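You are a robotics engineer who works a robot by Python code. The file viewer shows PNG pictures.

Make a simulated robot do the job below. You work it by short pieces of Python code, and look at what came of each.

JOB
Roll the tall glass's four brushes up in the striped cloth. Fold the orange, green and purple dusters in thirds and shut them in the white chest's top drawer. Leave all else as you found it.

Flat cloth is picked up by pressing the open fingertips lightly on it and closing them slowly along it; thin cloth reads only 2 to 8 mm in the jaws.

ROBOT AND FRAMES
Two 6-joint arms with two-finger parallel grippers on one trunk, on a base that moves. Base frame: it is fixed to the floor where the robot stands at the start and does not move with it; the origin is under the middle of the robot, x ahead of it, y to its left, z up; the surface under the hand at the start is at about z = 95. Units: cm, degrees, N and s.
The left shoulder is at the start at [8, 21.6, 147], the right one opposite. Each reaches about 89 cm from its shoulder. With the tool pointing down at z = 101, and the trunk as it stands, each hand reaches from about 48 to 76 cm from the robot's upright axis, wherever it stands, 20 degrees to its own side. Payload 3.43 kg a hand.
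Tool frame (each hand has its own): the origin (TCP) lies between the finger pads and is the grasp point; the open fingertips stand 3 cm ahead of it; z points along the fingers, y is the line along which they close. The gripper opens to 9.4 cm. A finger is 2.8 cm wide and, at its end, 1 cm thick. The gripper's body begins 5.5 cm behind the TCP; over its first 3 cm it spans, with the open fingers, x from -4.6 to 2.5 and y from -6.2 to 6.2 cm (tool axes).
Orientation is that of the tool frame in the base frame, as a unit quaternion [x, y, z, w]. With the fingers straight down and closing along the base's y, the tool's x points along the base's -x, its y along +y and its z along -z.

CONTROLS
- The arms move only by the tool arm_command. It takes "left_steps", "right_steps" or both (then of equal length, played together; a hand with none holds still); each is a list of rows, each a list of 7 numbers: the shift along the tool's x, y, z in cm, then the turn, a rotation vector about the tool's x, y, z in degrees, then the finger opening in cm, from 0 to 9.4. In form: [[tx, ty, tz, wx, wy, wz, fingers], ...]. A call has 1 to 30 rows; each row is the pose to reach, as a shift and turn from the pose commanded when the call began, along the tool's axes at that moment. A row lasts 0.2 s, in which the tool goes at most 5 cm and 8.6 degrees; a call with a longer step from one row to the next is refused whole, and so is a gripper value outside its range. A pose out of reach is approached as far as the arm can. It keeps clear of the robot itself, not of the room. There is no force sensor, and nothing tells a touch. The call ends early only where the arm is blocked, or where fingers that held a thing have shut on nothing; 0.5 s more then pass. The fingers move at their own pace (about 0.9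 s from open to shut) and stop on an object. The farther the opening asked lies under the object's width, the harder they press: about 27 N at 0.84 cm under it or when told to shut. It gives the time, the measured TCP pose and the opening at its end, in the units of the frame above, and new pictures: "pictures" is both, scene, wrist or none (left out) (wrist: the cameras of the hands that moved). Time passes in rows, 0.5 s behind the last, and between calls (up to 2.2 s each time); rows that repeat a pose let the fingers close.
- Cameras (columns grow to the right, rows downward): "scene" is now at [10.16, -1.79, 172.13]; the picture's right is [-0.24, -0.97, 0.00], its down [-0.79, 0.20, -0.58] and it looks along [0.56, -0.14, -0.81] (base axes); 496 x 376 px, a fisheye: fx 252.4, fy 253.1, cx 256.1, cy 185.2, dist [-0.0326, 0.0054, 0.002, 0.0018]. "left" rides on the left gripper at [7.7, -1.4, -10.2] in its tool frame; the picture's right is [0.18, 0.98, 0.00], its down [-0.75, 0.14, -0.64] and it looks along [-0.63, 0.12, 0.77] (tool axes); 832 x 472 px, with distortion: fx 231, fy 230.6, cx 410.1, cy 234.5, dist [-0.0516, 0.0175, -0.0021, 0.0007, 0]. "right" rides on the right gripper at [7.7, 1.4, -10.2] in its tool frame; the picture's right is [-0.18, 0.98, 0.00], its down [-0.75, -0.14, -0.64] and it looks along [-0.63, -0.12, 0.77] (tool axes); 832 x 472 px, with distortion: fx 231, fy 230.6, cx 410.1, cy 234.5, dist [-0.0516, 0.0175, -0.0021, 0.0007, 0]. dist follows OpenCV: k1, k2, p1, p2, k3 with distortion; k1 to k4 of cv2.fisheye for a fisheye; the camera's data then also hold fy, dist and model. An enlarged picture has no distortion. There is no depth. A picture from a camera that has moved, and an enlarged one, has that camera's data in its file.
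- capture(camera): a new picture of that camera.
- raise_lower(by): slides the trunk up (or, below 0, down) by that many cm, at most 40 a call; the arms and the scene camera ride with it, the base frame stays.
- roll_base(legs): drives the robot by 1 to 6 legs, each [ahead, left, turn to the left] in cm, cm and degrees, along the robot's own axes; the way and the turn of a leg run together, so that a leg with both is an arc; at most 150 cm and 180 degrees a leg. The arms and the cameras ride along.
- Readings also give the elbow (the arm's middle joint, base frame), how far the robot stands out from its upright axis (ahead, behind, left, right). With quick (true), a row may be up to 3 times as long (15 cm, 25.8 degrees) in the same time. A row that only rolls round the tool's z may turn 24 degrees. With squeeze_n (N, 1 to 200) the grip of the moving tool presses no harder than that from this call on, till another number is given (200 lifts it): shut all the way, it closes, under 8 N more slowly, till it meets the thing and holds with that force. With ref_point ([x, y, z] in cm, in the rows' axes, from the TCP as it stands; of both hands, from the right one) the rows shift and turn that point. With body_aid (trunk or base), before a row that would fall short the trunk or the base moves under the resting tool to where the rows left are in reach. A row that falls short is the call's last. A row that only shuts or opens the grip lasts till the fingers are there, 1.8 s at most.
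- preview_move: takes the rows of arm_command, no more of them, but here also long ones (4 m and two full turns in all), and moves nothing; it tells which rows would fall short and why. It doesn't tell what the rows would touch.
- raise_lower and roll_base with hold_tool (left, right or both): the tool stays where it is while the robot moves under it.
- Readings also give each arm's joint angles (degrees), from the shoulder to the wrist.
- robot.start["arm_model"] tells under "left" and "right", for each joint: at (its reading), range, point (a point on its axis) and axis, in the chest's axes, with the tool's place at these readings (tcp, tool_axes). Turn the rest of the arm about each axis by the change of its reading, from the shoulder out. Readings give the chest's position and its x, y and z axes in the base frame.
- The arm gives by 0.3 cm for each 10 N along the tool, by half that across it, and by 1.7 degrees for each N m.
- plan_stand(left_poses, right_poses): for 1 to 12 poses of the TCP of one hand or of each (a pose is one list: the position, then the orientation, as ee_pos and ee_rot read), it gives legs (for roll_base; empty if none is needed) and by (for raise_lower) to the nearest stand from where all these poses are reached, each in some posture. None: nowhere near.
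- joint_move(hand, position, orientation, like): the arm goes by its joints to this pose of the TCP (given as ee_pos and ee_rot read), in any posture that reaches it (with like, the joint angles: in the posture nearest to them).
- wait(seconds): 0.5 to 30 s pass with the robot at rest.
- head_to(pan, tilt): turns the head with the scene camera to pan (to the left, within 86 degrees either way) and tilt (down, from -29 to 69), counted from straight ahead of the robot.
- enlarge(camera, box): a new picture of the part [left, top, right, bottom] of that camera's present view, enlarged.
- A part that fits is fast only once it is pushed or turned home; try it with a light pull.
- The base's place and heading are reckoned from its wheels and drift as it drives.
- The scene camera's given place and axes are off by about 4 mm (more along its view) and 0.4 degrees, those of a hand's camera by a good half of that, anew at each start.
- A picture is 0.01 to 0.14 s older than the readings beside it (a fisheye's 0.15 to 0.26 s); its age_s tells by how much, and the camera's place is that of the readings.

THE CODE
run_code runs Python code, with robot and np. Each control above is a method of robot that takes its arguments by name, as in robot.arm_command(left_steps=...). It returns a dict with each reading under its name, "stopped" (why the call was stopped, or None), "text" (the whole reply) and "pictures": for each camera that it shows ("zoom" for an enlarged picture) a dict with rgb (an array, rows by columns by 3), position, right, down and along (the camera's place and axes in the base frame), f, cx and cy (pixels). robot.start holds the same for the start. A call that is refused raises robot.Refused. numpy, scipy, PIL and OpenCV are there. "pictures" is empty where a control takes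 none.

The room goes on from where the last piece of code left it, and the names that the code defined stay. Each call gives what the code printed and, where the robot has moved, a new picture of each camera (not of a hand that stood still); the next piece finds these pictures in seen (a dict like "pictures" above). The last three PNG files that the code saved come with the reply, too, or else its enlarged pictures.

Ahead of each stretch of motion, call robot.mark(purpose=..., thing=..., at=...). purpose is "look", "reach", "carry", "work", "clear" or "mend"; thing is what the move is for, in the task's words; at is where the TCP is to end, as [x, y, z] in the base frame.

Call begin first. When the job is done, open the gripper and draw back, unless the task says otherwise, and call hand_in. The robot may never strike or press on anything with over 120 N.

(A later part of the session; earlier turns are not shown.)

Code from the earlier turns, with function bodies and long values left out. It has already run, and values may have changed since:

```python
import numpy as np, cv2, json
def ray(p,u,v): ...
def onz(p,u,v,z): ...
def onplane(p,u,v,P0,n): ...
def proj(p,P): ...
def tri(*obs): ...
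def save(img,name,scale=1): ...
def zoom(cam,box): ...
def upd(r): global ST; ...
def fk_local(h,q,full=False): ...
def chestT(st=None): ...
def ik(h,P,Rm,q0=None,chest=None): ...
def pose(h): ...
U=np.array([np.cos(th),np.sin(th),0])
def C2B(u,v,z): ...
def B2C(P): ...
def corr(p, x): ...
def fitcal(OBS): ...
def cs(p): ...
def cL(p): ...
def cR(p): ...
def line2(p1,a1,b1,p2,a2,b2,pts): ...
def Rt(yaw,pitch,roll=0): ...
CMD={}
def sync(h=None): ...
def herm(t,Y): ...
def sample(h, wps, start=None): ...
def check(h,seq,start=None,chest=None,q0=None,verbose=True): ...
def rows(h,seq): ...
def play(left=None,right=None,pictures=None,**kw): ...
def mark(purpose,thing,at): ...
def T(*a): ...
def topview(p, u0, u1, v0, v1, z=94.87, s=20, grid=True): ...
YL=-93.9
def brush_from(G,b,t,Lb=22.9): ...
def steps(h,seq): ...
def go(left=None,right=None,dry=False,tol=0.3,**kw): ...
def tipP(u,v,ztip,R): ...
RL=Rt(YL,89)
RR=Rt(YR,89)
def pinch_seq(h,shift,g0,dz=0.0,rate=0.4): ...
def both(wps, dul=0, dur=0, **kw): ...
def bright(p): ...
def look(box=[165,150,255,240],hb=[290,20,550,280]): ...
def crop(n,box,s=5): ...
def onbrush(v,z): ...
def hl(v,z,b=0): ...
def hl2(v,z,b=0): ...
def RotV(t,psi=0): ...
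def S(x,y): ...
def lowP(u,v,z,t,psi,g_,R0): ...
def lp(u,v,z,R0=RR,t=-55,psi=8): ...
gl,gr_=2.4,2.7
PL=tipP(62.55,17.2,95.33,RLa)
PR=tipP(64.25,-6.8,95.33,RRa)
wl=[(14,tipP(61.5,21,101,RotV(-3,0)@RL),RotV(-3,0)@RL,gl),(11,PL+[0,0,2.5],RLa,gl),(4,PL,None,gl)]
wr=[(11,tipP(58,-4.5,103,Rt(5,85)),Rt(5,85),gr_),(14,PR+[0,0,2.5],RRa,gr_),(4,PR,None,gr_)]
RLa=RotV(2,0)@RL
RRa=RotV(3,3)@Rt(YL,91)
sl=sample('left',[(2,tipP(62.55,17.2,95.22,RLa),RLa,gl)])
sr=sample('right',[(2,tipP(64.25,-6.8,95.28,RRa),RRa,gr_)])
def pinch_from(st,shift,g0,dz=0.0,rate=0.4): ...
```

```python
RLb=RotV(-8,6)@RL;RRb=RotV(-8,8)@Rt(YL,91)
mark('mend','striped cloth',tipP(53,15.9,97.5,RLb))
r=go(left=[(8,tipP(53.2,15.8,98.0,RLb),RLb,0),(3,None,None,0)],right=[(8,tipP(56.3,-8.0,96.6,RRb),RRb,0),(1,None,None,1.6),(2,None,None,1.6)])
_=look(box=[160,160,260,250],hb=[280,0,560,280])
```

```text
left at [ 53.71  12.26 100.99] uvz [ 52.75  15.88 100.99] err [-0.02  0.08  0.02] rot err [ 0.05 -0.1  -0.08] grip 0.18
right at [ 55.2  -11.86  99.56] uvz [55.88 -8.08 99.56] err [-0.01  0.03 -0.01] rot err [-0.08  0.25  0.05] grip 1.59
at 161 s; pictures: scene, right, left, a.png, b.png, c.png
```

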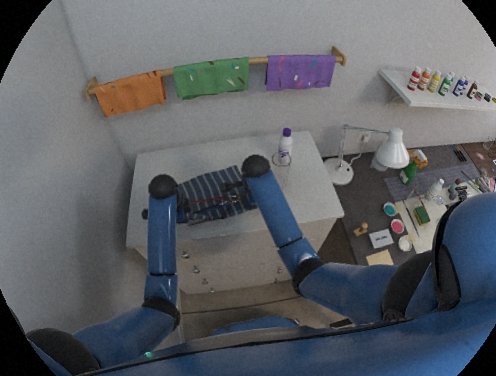

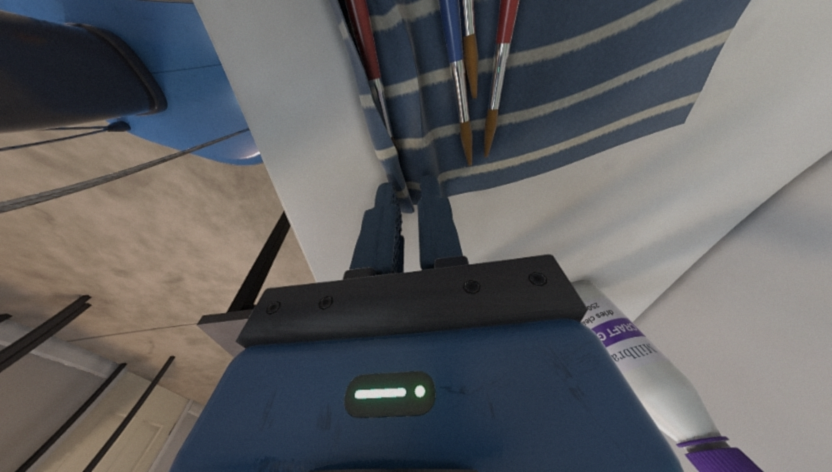

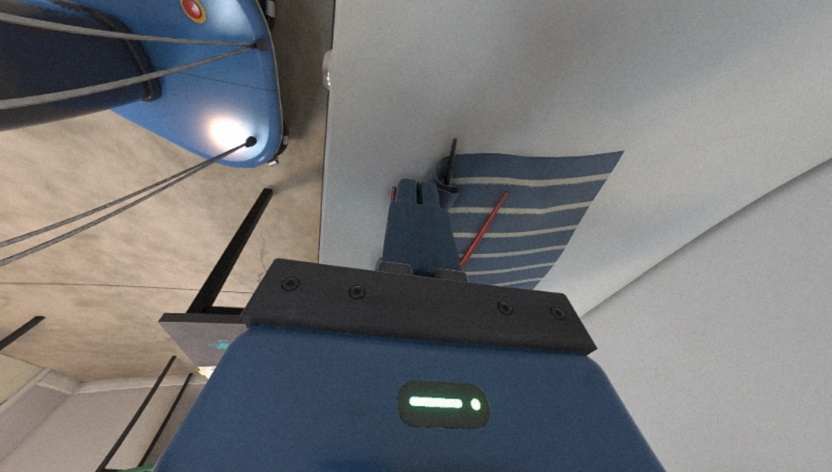

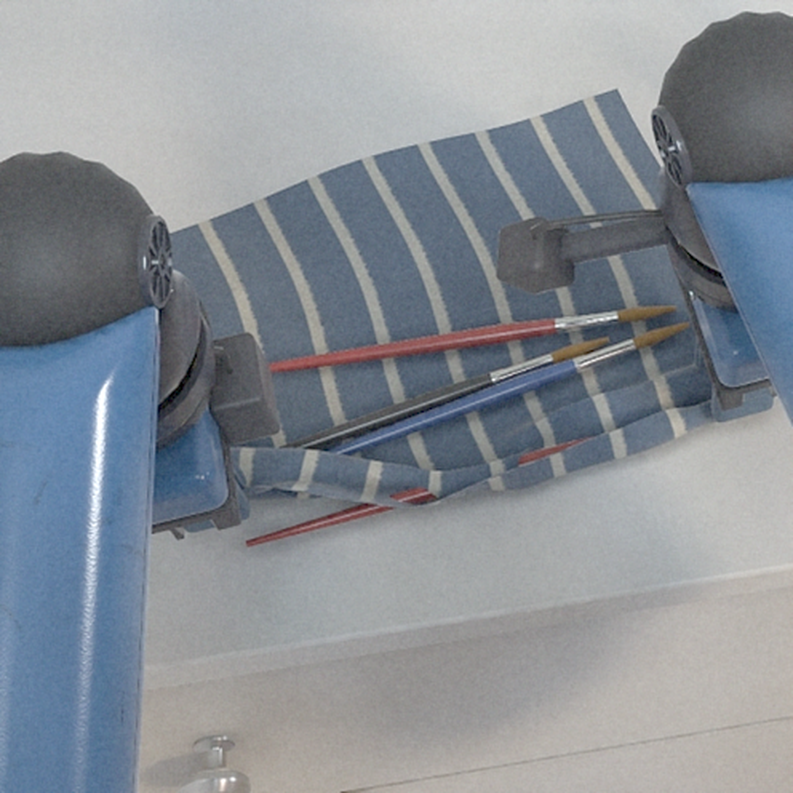

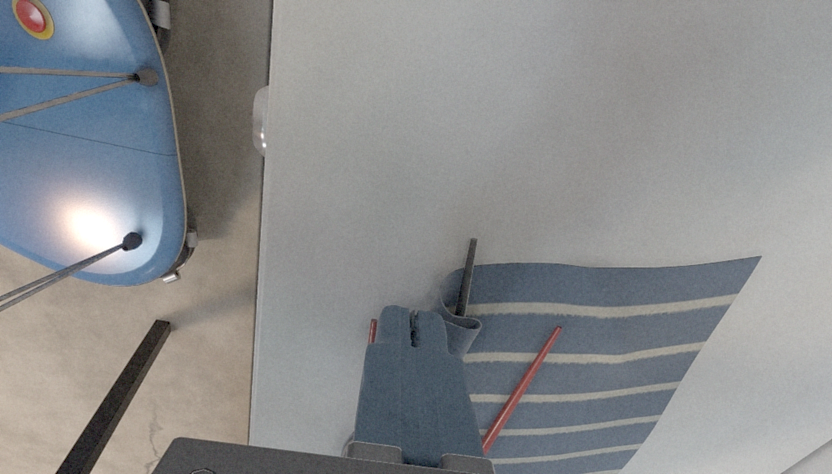

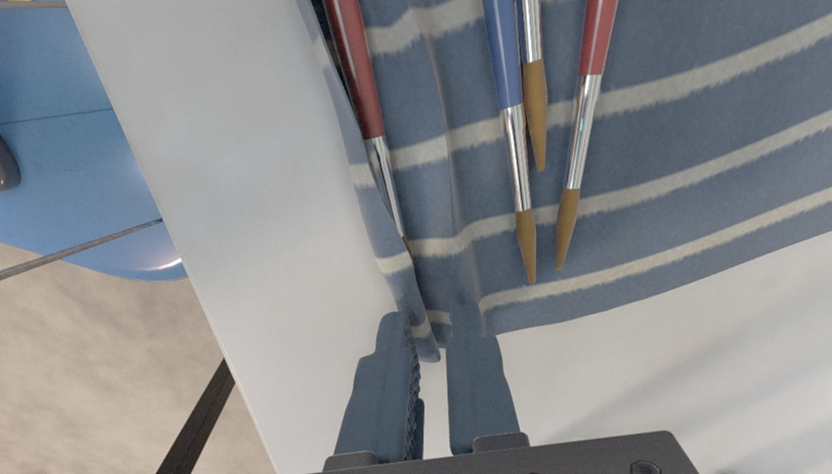

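```python
RLb=RotV(-15,12)@RL;RRb=RotV(-8,13)@Rt(YL,91)
mark('mend','striped cloth',tipP(46.3,14.6,96.0,RLb))
r=go(left=[(3,None,None,0),(11,tipP(46.3,14.6,96.2,RLb),RLb,0)],right=[(1,None,None,0),(2,None,None,0),(11,tipP(52.8,-9.2,95.8,RRb),RRb,0)])
_=look(box=[160,160,260,250],hb=[280,0,560,280])
```

```text
left at [46.42 11.42 99.12] uvz [45.54 14.55 99.12] err [0.01 0.06 0.02] rot err [-0.23  0.39 -0.23] grip 0.18
right at [ 51.62 -12.9   98.8 ] uvz [52.38 -9.36 98.8 ] err [-0.03 -0.01  0.03] rot err [-0.18  0.26 -0.16] grip 0.0
at 165 s; pictures: scene, right, left, a.png, b.png, c.png
```

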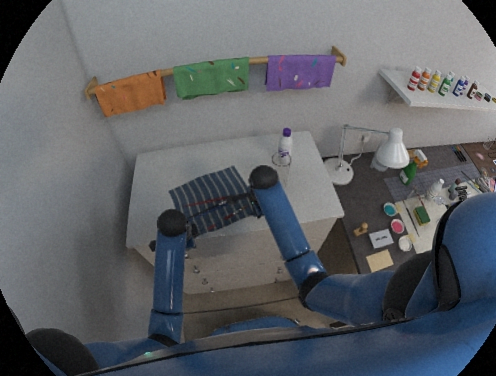

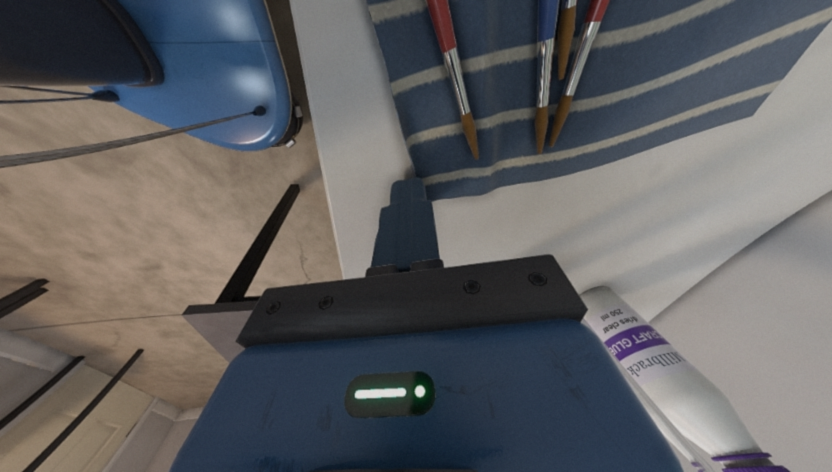

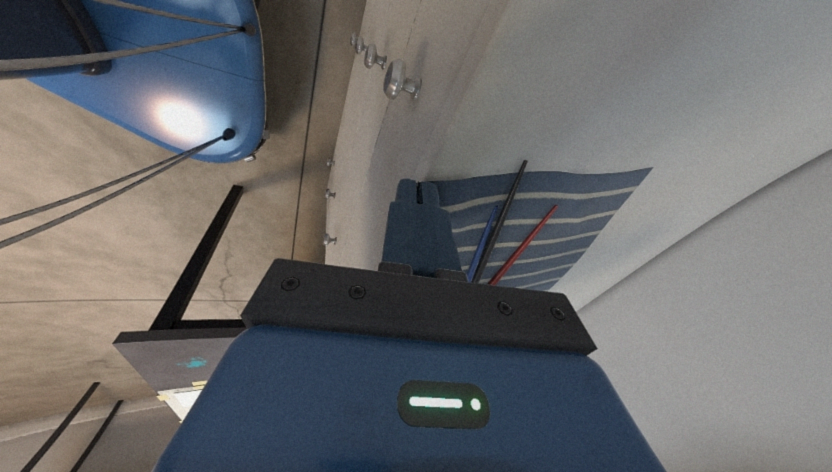

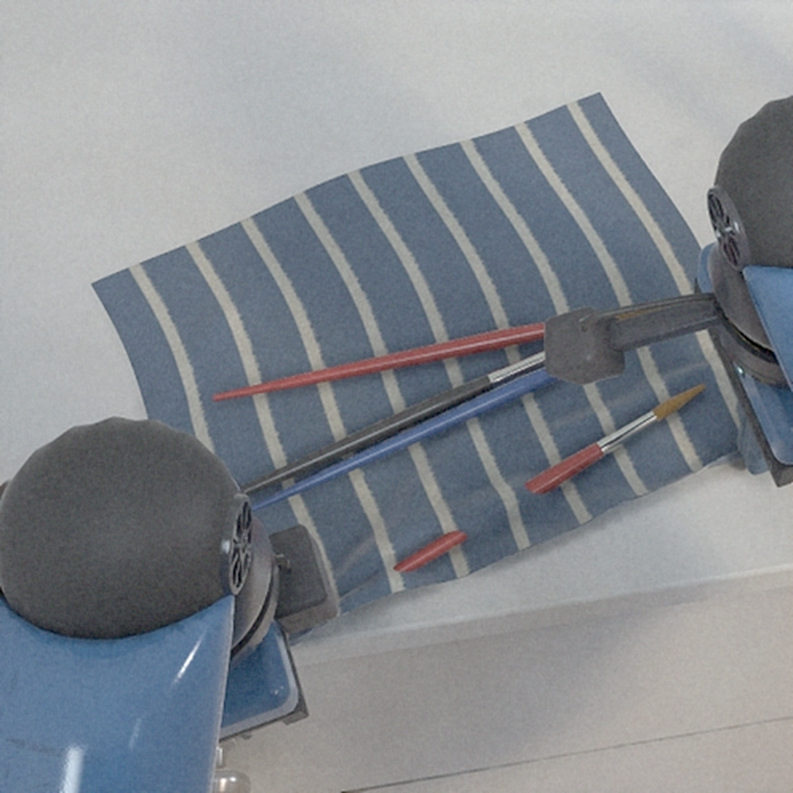

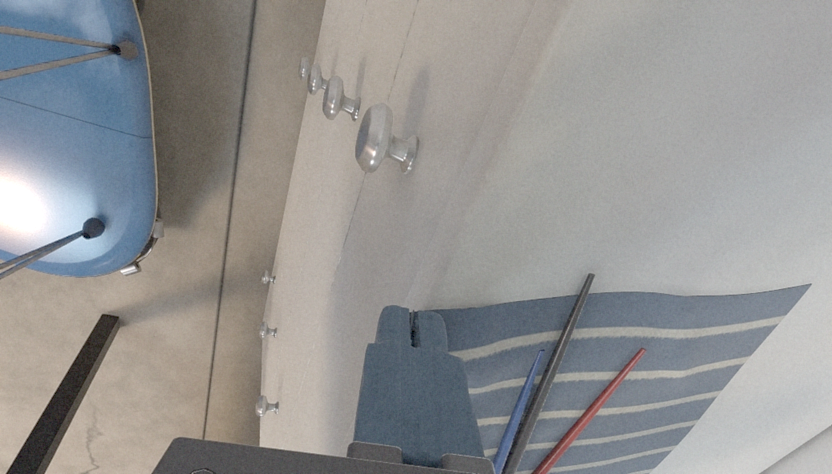

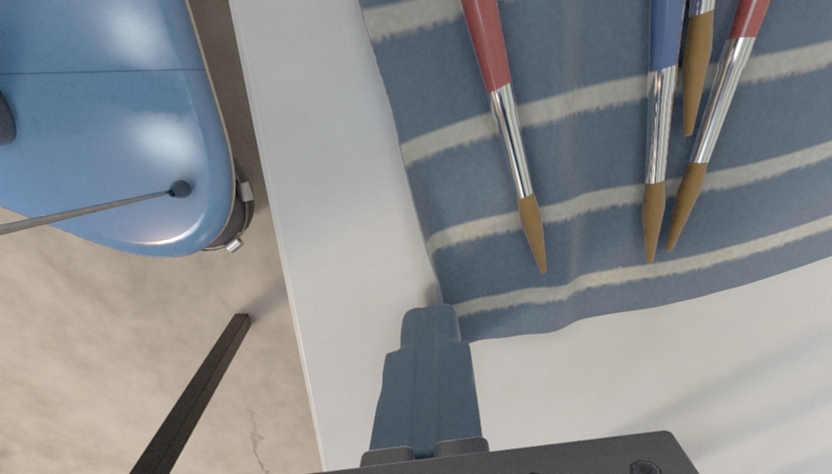

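```python
A,Bc,Cr=cs(_[0]),cL(_[1]),cR(_[2])
def s16(x,y): return (A,x/1.6,y/1.6)
print('redB tip',T(s16(703,386),(Cr,545,272)),'junction',T(s16(601,451),(Cr,501,87)))
print('redB handle',[B2C(onz(*s16(*q),95.3)) for q in [(530,488),(463,536),(397,568)]])
print('redA end',T(s16(213,398),(Bc,644,349)),'tip',B2C(onz(Cr,670,249,95.3)))
print('black end',B2C(onz(Bc,591,274,95.1)),'tip',B2C(onz(Cr,688,136,95.3)),'blue end',B2C(onz(Bc,542,350,95.1)),'tip',B2C(onz(Cr,650,263,95.3)))
save(topview(A,44,80,-12,26,z=95.1,s=24),'b.png')
```

```text
redB tip (array([56.52, -6.29, 96.6 ]), [0.05, 0.05]) junction (array([54.64, -1.16, 95.06]), [0.11, 0.11])
redB handle [array([53.12,  2.46, 95.3 ]), array([51.16,  5.73, 95.3 ]), array([50.05,  8.81, 95.3 ])]
redA end (array([60.11, 16.8 , 95.83]), [0.18, 0.18]) tip [62.14 -5.9  95.3 ]
black end [54.13 19.01 95.1 ] tip [61.13 -2.25 95.3 ] blue end [54.49 14.92 95.1 ] tip [61.51 -6.44 95.3 ]
at 165 s; pictures: b.png
```

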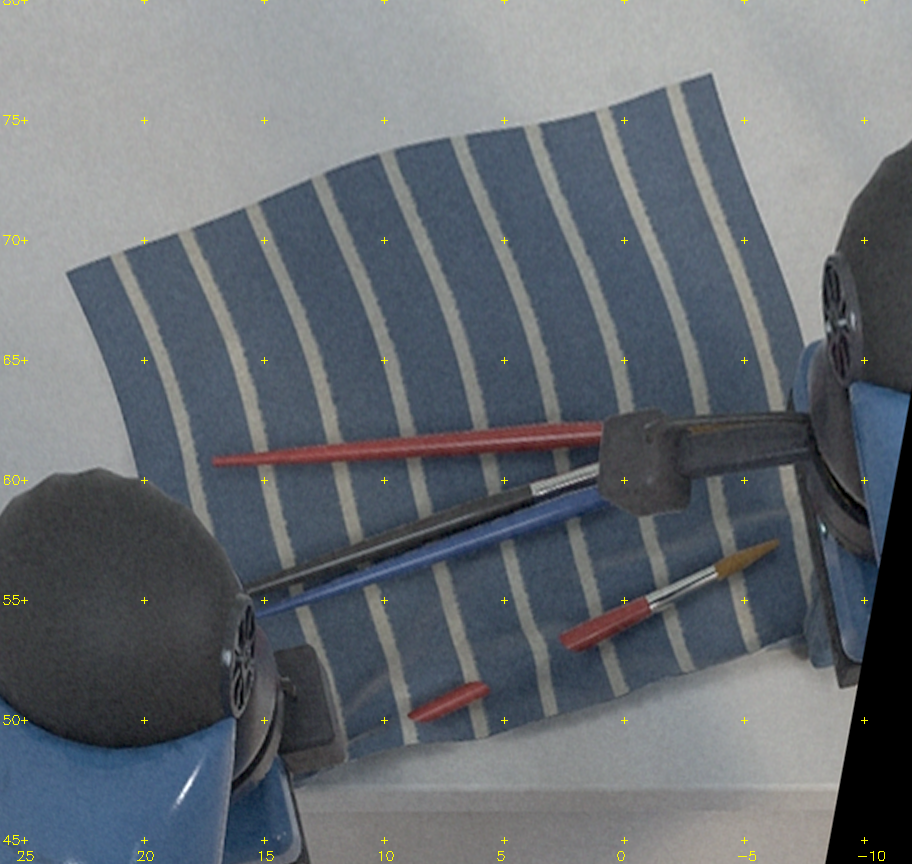

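```python
Rq=RotV(0,25.5)@RR
Pq=tipP(54.25,-0.3,95.33,Rq)
mark('mend','red brush',Pq)
wr=[(3,CMD['right'][0]+[0,0,3.5],None,0.5),(10,tipP(53,-6,100.5,Rt(10,86)),Rt(10,86),2.0),(11,Pq+[0,0,2.5],Rq,2.0),(4,Pq,None,2.0),(1,None,None,0),(2,None,None,0)]
go(right=wr,dry=True)
r=go(right=wr)
```

```text
right n 46 step 1.1 cm 8.4 deg, ik err 0.00, joint step 8 
   qmin [ -20.   11.    0.   80.   -1. -112.  -91.] qmax [ -11.   24.    0.  103.    1. -102.   92.] end [ -20.   23.    0.   80.    1. -103.  -91.] 
   elbow end [ 24. -15. 115.] min z elbow/wrist 112.0 119.0
right at [54.06 -4.02 98.33] uvz [54.21 -0.33 98.33] err [-0.06  0.02  0.  ] rot err [-0.16 -0.06 -0.09] grip 0.74
at 176 s; pictures: scene, right
```

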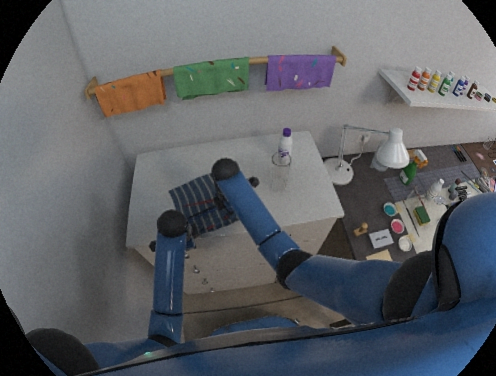

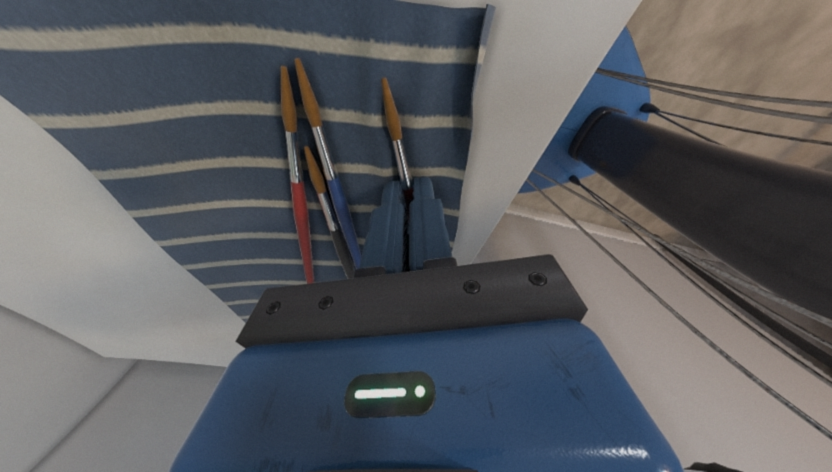

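```python
def rp(u,v,z,psi,R0=RR,t=0): 
    R=RotV(t,psi)@R0;return tipP(u,v,z,R),R
mark('mend','red brush',rp(52.3,-17,96.6,2)[0])
wr=[(5,*rp(53.7,-3.3,95.8,18),0),(5,*rp(52.9,-8,96.1,10),0),(4,*rp(52.4,-12,96.3,5),0),(6,*rp(52.3,-17,96.8,2),0)]
r=go(right=wr)
a=zoom('scene',[160,155,280,250]);save(topview(cs(a),44,80,-16,26,z=95.1,s=24),'b.png')
```

```text
right at [ 51.02 -20.51  99.82] uvz [ 52.3  -16.99  99.82] err [-0.    0.06  0.02] rot err [-0.03  0.01  0.28] grip 0.74
at 180 s; pictures: scene, right, b.png
```

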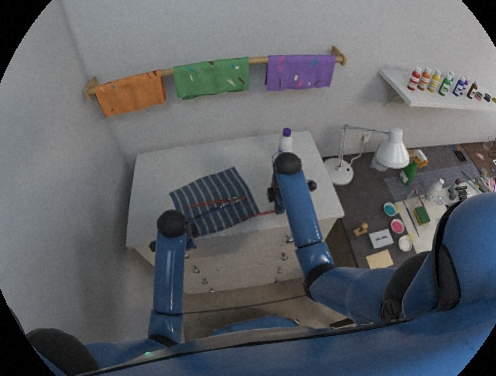

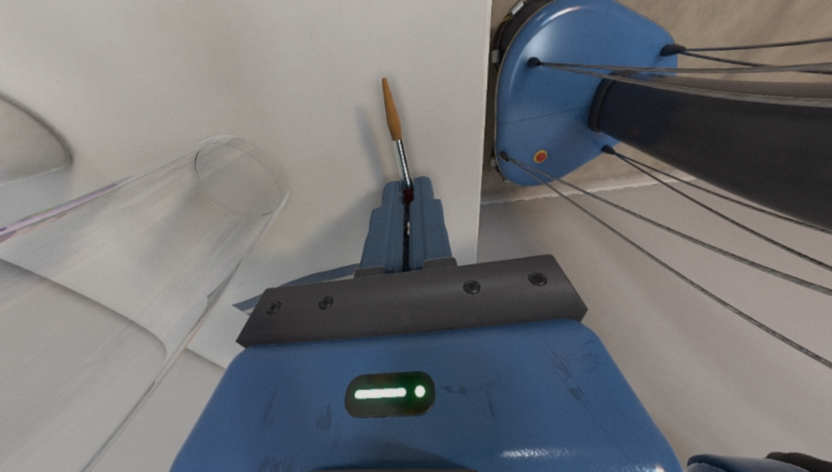

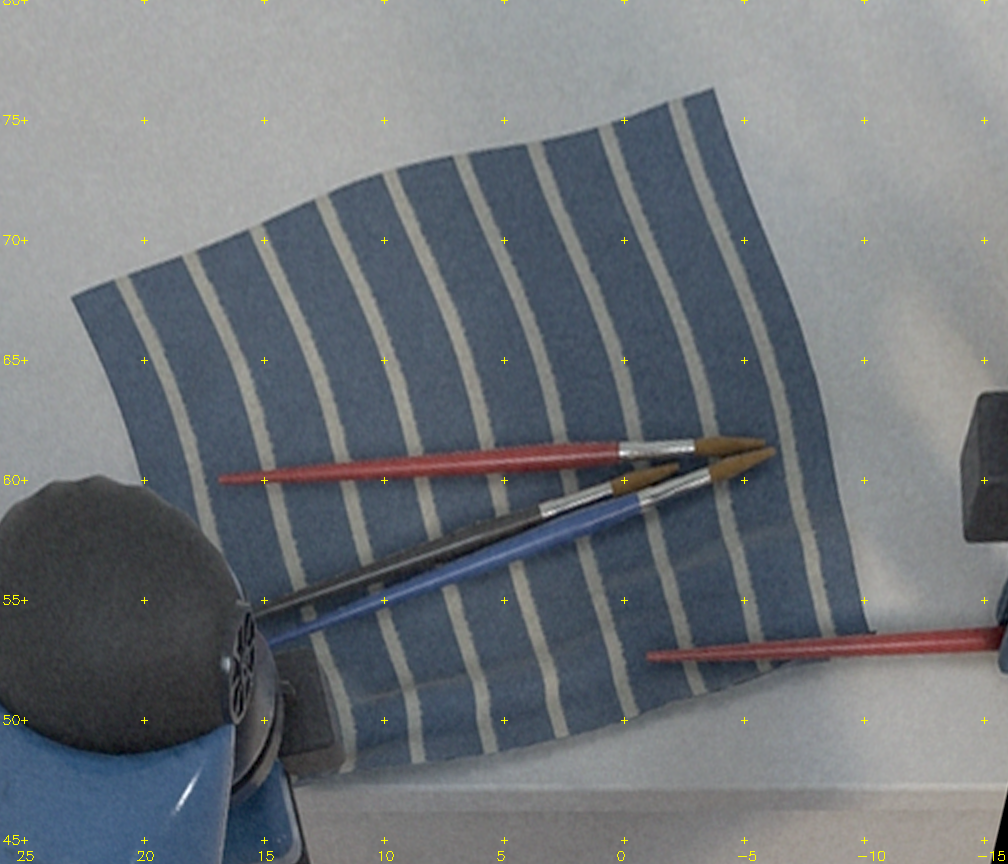

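```python
mark('mend','black and blue brushes',rp(57.5,5.5,95.33,19.5,RL)[0])
wl=[(2,None,None,1.6),(4,*rp(45.5,14.4,100,12,RL,-15),2.8),(8,*rp(57.0,6.0,98.3,19.5,RL),2.8),(4,*rp(57.5,5.5,95.33,19.5,RL),2.8),(1,None,None,0),(4,None,None,0)]
r=go(left=wl,squeeze_n=12)
b=zoom('left',[280,0,560,280]);save(bright(b),'b.png')
```

```text
left at [57.77  1.57 98.9 ] uvz [57.53  5.5  98.9 ] err [ 0.04 -0.06  0.57] rot err [-0.14 -0.05 -0.07] grip 0.0
at 187 s; pictures: scene, left, b.png
```

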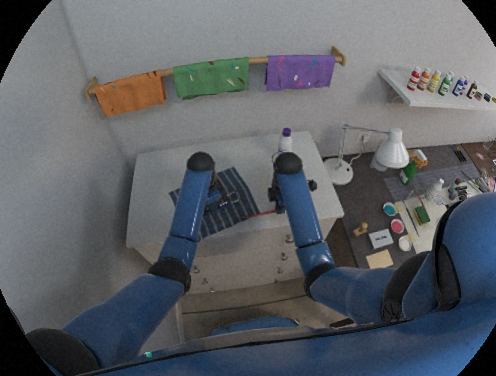

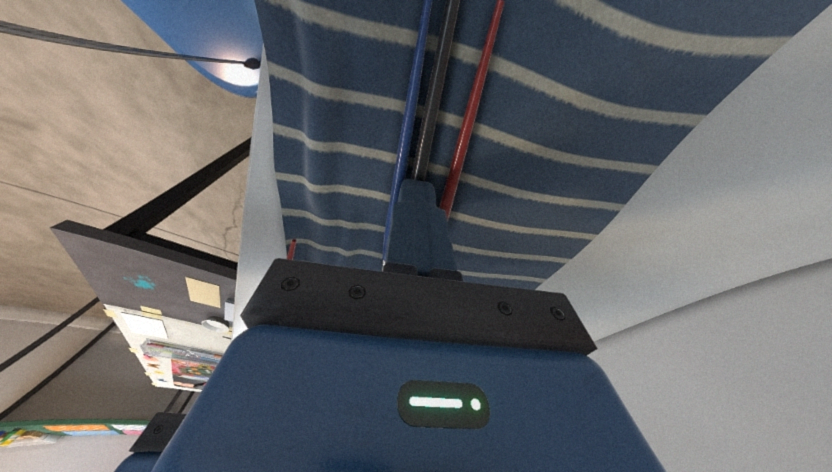

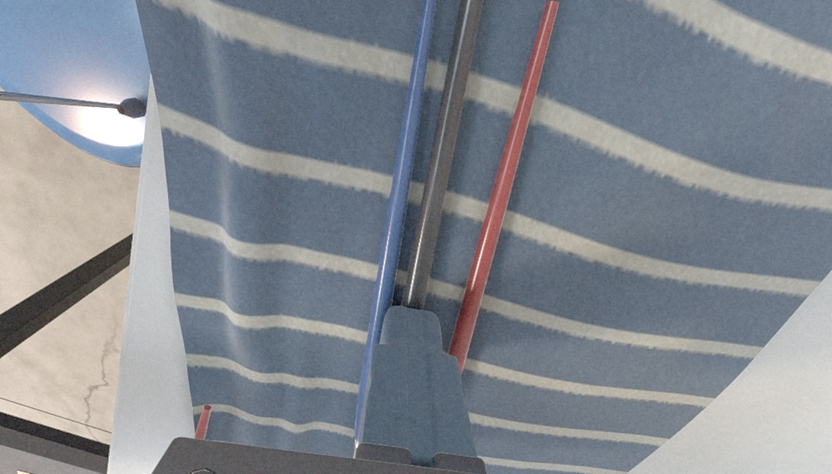

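```python
r=go(left=[(3,*rp(57.5,5.5,97.6,19.5,RL),1.0),(2,None,None,2.8)])
b=zoom('left',[280,0,560,280]);save(bright(b),'b.png')
a=zoom('scene',[160,155,280,250]);save(topview(cs(a),44,80,-16,26,z=95.3,s=24),'a.png')
rr=robot.capture(camera='left')['pictures']['left'];save(topview(cL(rr),44,72,-5,22,z=95.2,s=28),'c.png')
```

```text
left at [ 57.72   1.67 100.59] uvz [ 57.47   5.59 100.59] err [-0.01  0.04 -0.01] rot err [-0.3  -0.07 -0.07] grip 2.81
at 189 s; pictures: scene, left, b.png, a.png, c.png
```

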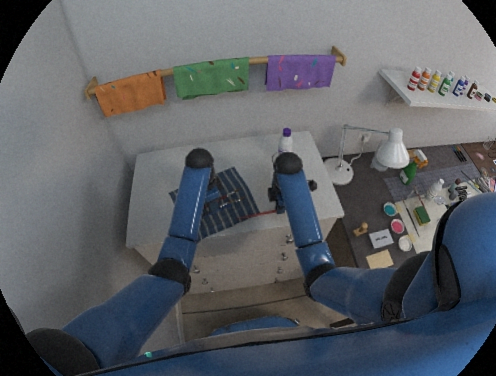

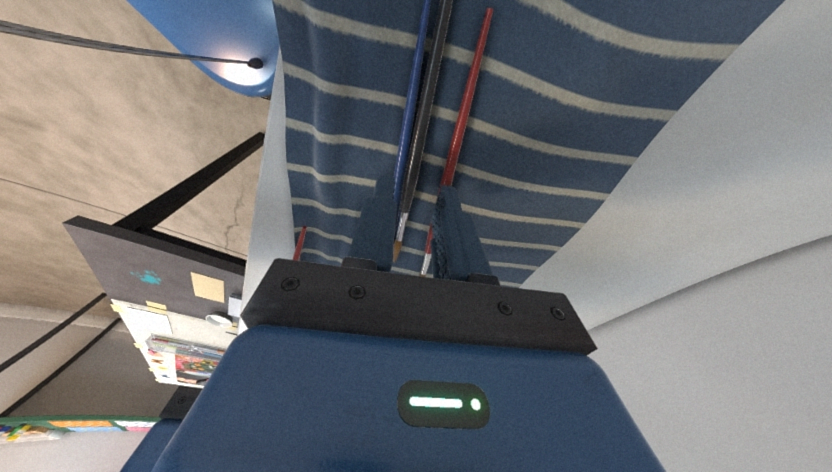

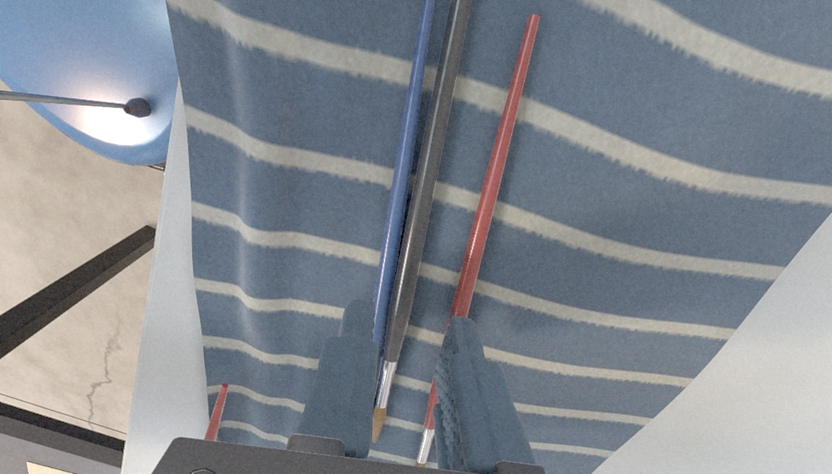

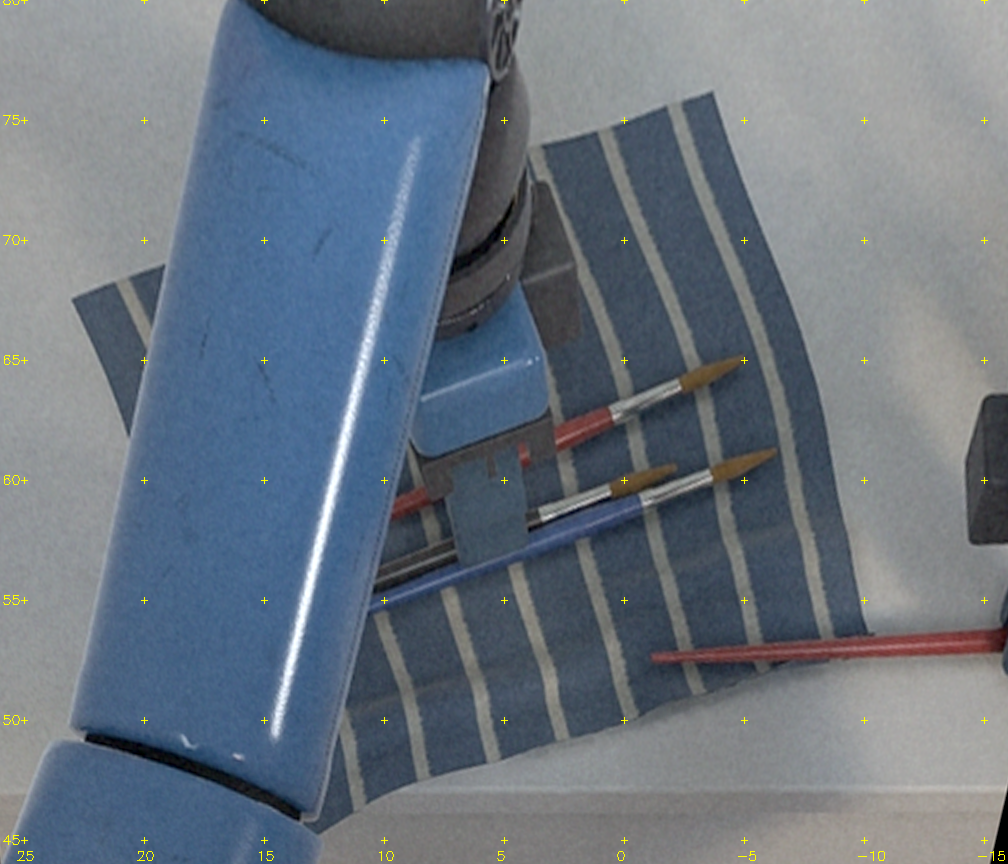

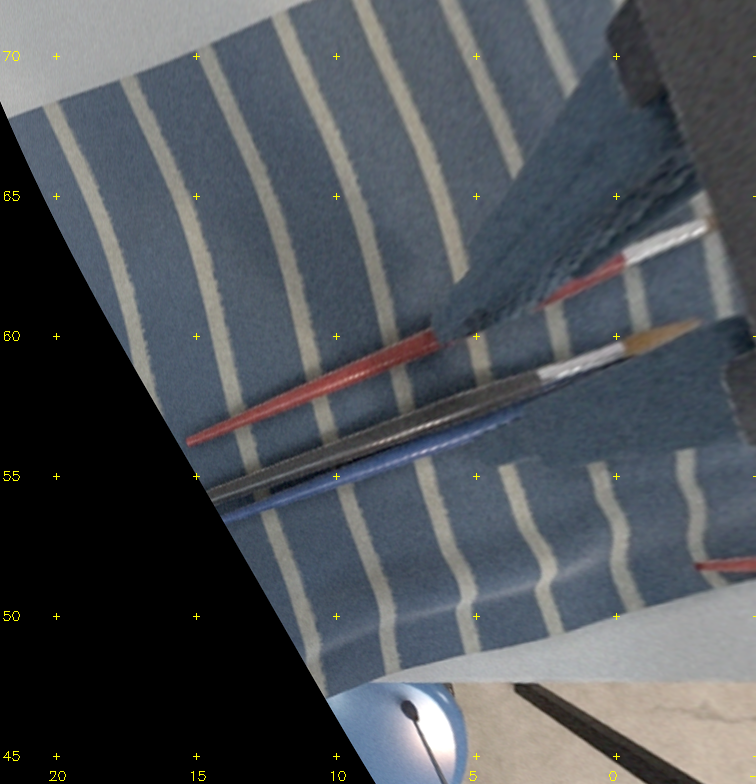

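```python
mark('mend','brushes',rp(57.2,5.5,95.4,3,RL)[0])
wl=[(3,*rp(58.3,5.5,97.4,21,RL),5.8),(3,*rp(58.3,5.5,95.36,21,RL),5.8),(7,*rp(57.5,5.3,95.36,19,RL),2.7),(1,None,None,0),(3,None,None,0)]
r=go(left=wl,squeeze_n=4)
b=zoom('left',[280,0,560,280]);save(bright(b),'b.png')
```

```text
left at [57.71  1.47 98.36] uvz [57.48  5.39 98.36] err [-0.    0.04  0.  ] rot err [-0.25  0.18 -0.15] grip 1.59
at 198 s; pictures: scene, left, b.png
```

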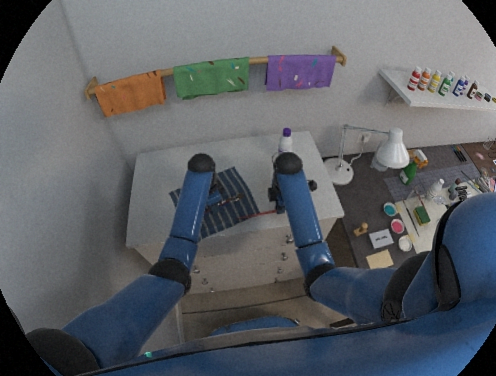

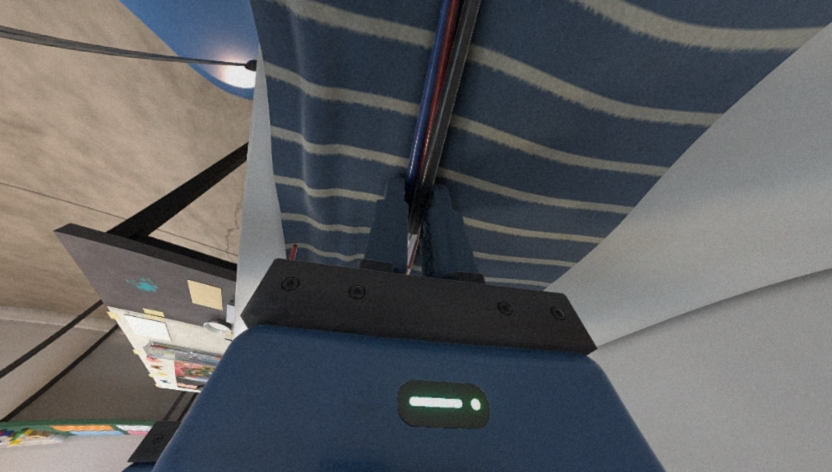

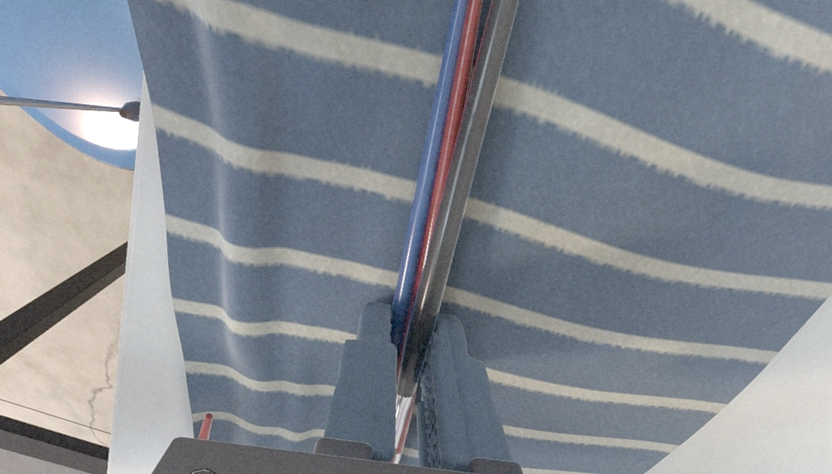

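```python
r=go(left=[(2,*rp(57.4,5.3,95.55,17,RL),0),(7,*rp(56.9,5.4,95.55,3,RL),0),(2,*rp(56.9,5.4,95.42,3,RL),0)])
b=zoom('left',[280,0,560,280]);save(bright(b),'b.png')
a=zoom('scene',[160,155,280,250]);save(topview(cs(a),44,80,-16,26,z=95.3,s=24),'a.png')
```

```text
left at [57.13  1.61 98.38] uvz [56.89  5.49 98.38] err [-0.01  0.04 -0.04] rot err [-0.13  0.32  0.25] grip 1.59
at 203 s; pictures: scene, left, b.png, a.png
```

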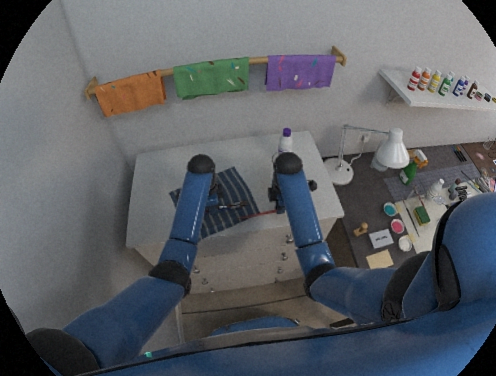

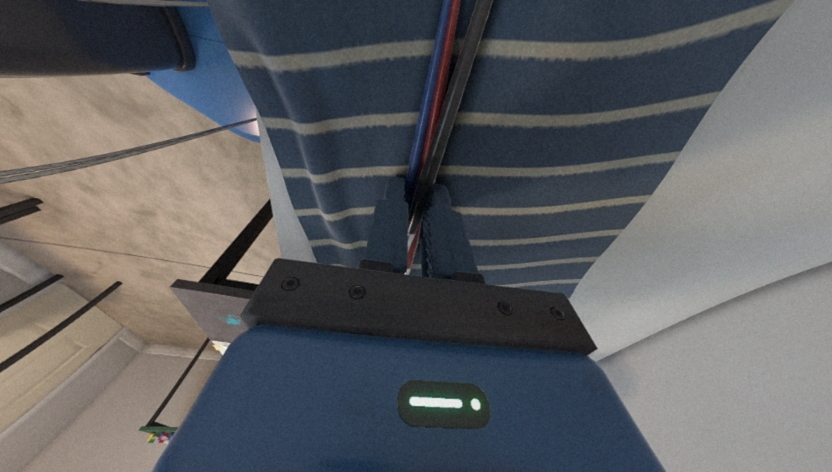

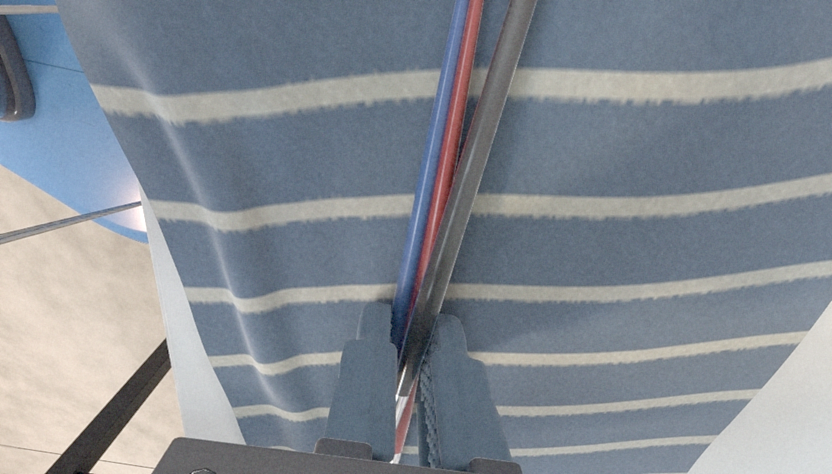

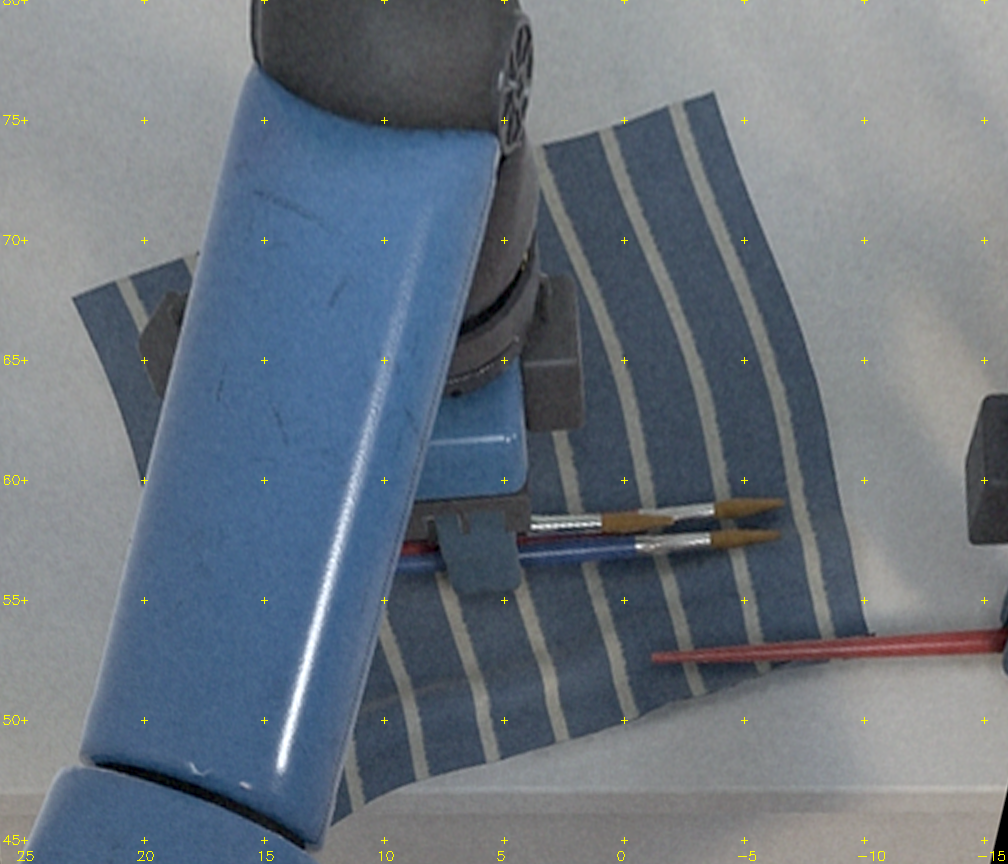

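```python
mark('work','four brushes',rp(57,24,97,3,RL)[0])
wl=[(3,None,None,2.7),(2,None,None,2.7),(3,*rp(56.9,5.6,98,3,RL),2.7),(9,*rp(56.5,23.5,97.2,3,RL),0.0),(8,None,None,0)]
wr=[(9,None,None,0),(3,*rp(52.3,-15.5,97.8,2),0),(9,*rp(55.3,-0.8,97.3,3),0),(4,*rp(55.35,0.1,96.15,3),0)]
r=go(left=wl,right=wr,squeeze_n=20)
_=look(box=[160,160,260,250],hb=[280,0,560,280]);save(topview(cs(_[0]),44,80,-16,26,z=95.3,s=24),'a.png')
```

```text
left at [ 57.98  19.67 100.18] uvz [ 56.51  23.57 100.18] err [ 0.01  0.01 -0.02] rot err [ 0.19  0.15 -0.07] grip 0.0
right at [55.17 -3.69 99.12] uvz [55.29  0.07 99.12] err [-0.06  0.03 -0.03] rot err [-0.11  0.25 -0.23] grip 0.78
at 214 s; pictures: scene, right, left, b.png, c.png, a.png
```

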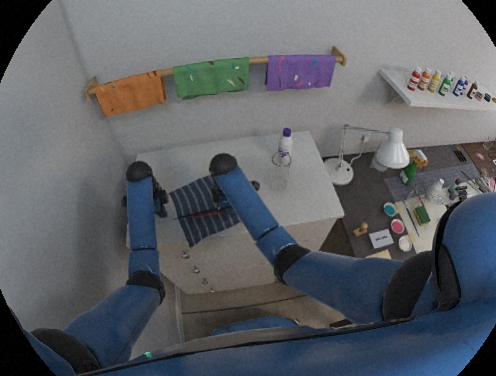

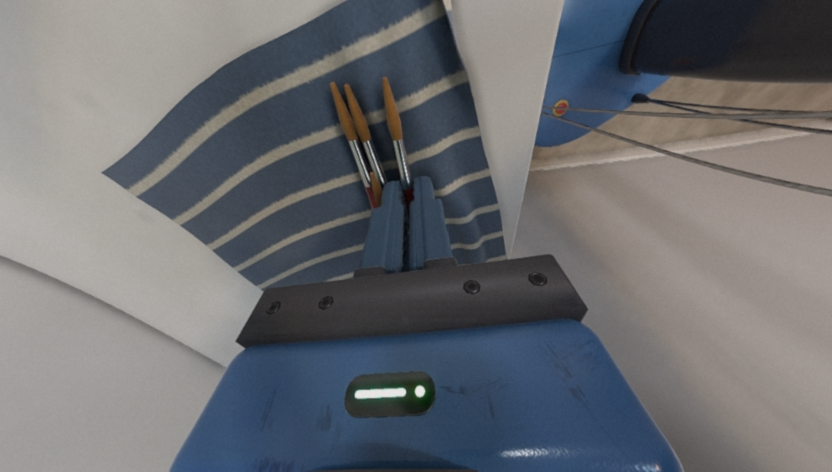

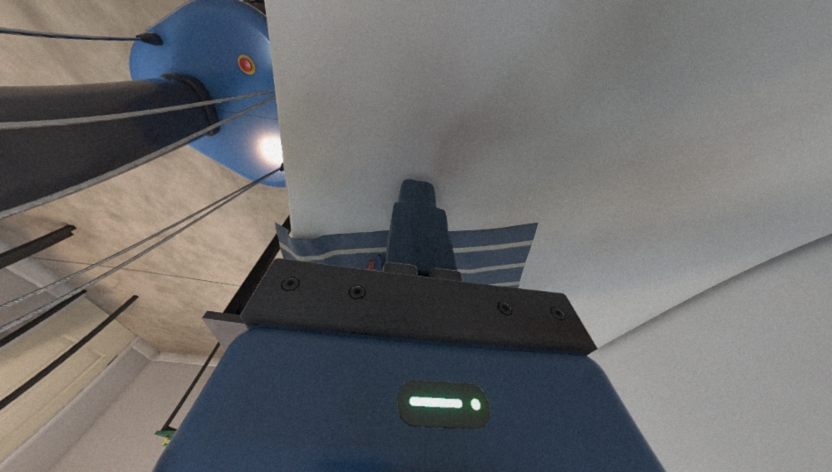

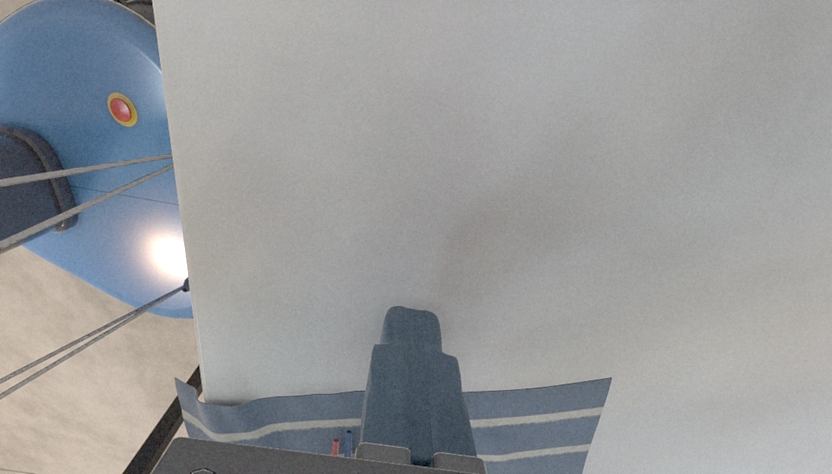

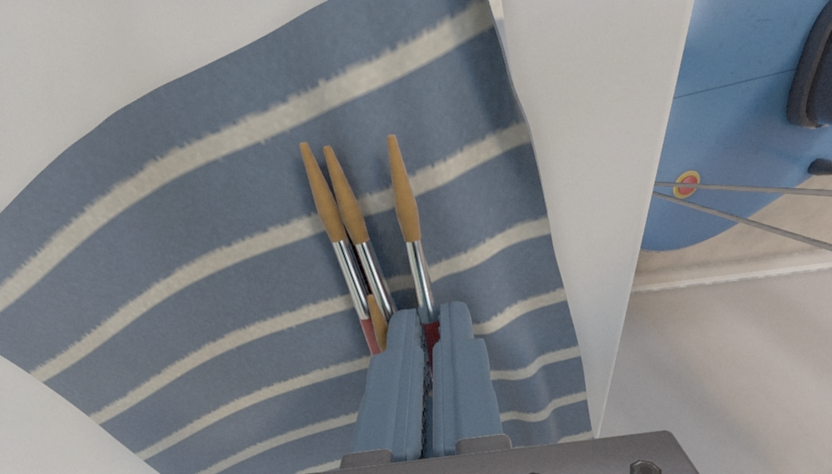

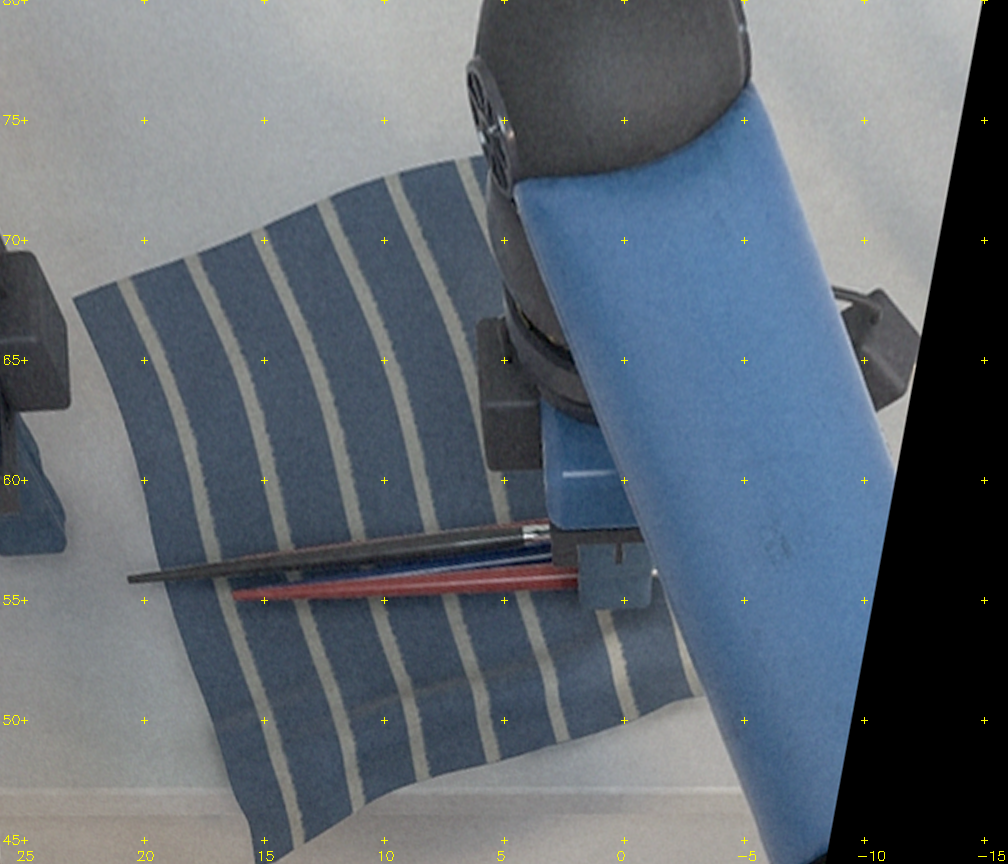

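```python
mark('work','four brushes',rp(55.9,18.2,95.45,3,RL)[0])
wl=[(3,*rp(55.65,22.7,95.4,3,RL),0),(8,*rp(55.9,18.15,95.42,3,RL),0),(3,*rp(55.8,19.5,97.5,3,RL),0)]
wr=[(9,None,None,0),(2,*rp(55.5,0.1,96.05,3),0),(1,None,None,1.4),(2,None,None,1.4)]
r=go(left=wl,right=wr)
_=look(box=[160,160,260,255],hb=[280,0,560,280]);save(topview(cs(_[0]),42,78,-14,26,z=95.3,s=24),'a.png')
```

```text
left at [ 56.97  15.75 100.48] uvz [ 55.77  19.59 100.48] err [-0.03  0.04 -0.02] rot err [ 0.19  0.15 -0.07] grip 0.0
right at [55.33 -3.7  99.03] uvz [55.45  0.07 99.03] err [-0.05  0.03 -0.02] rot err [-0.19  0.17 -0.23] grip 1.37
at 217 s; pictures: scene, right, left, b.png, c.png, a.png
```

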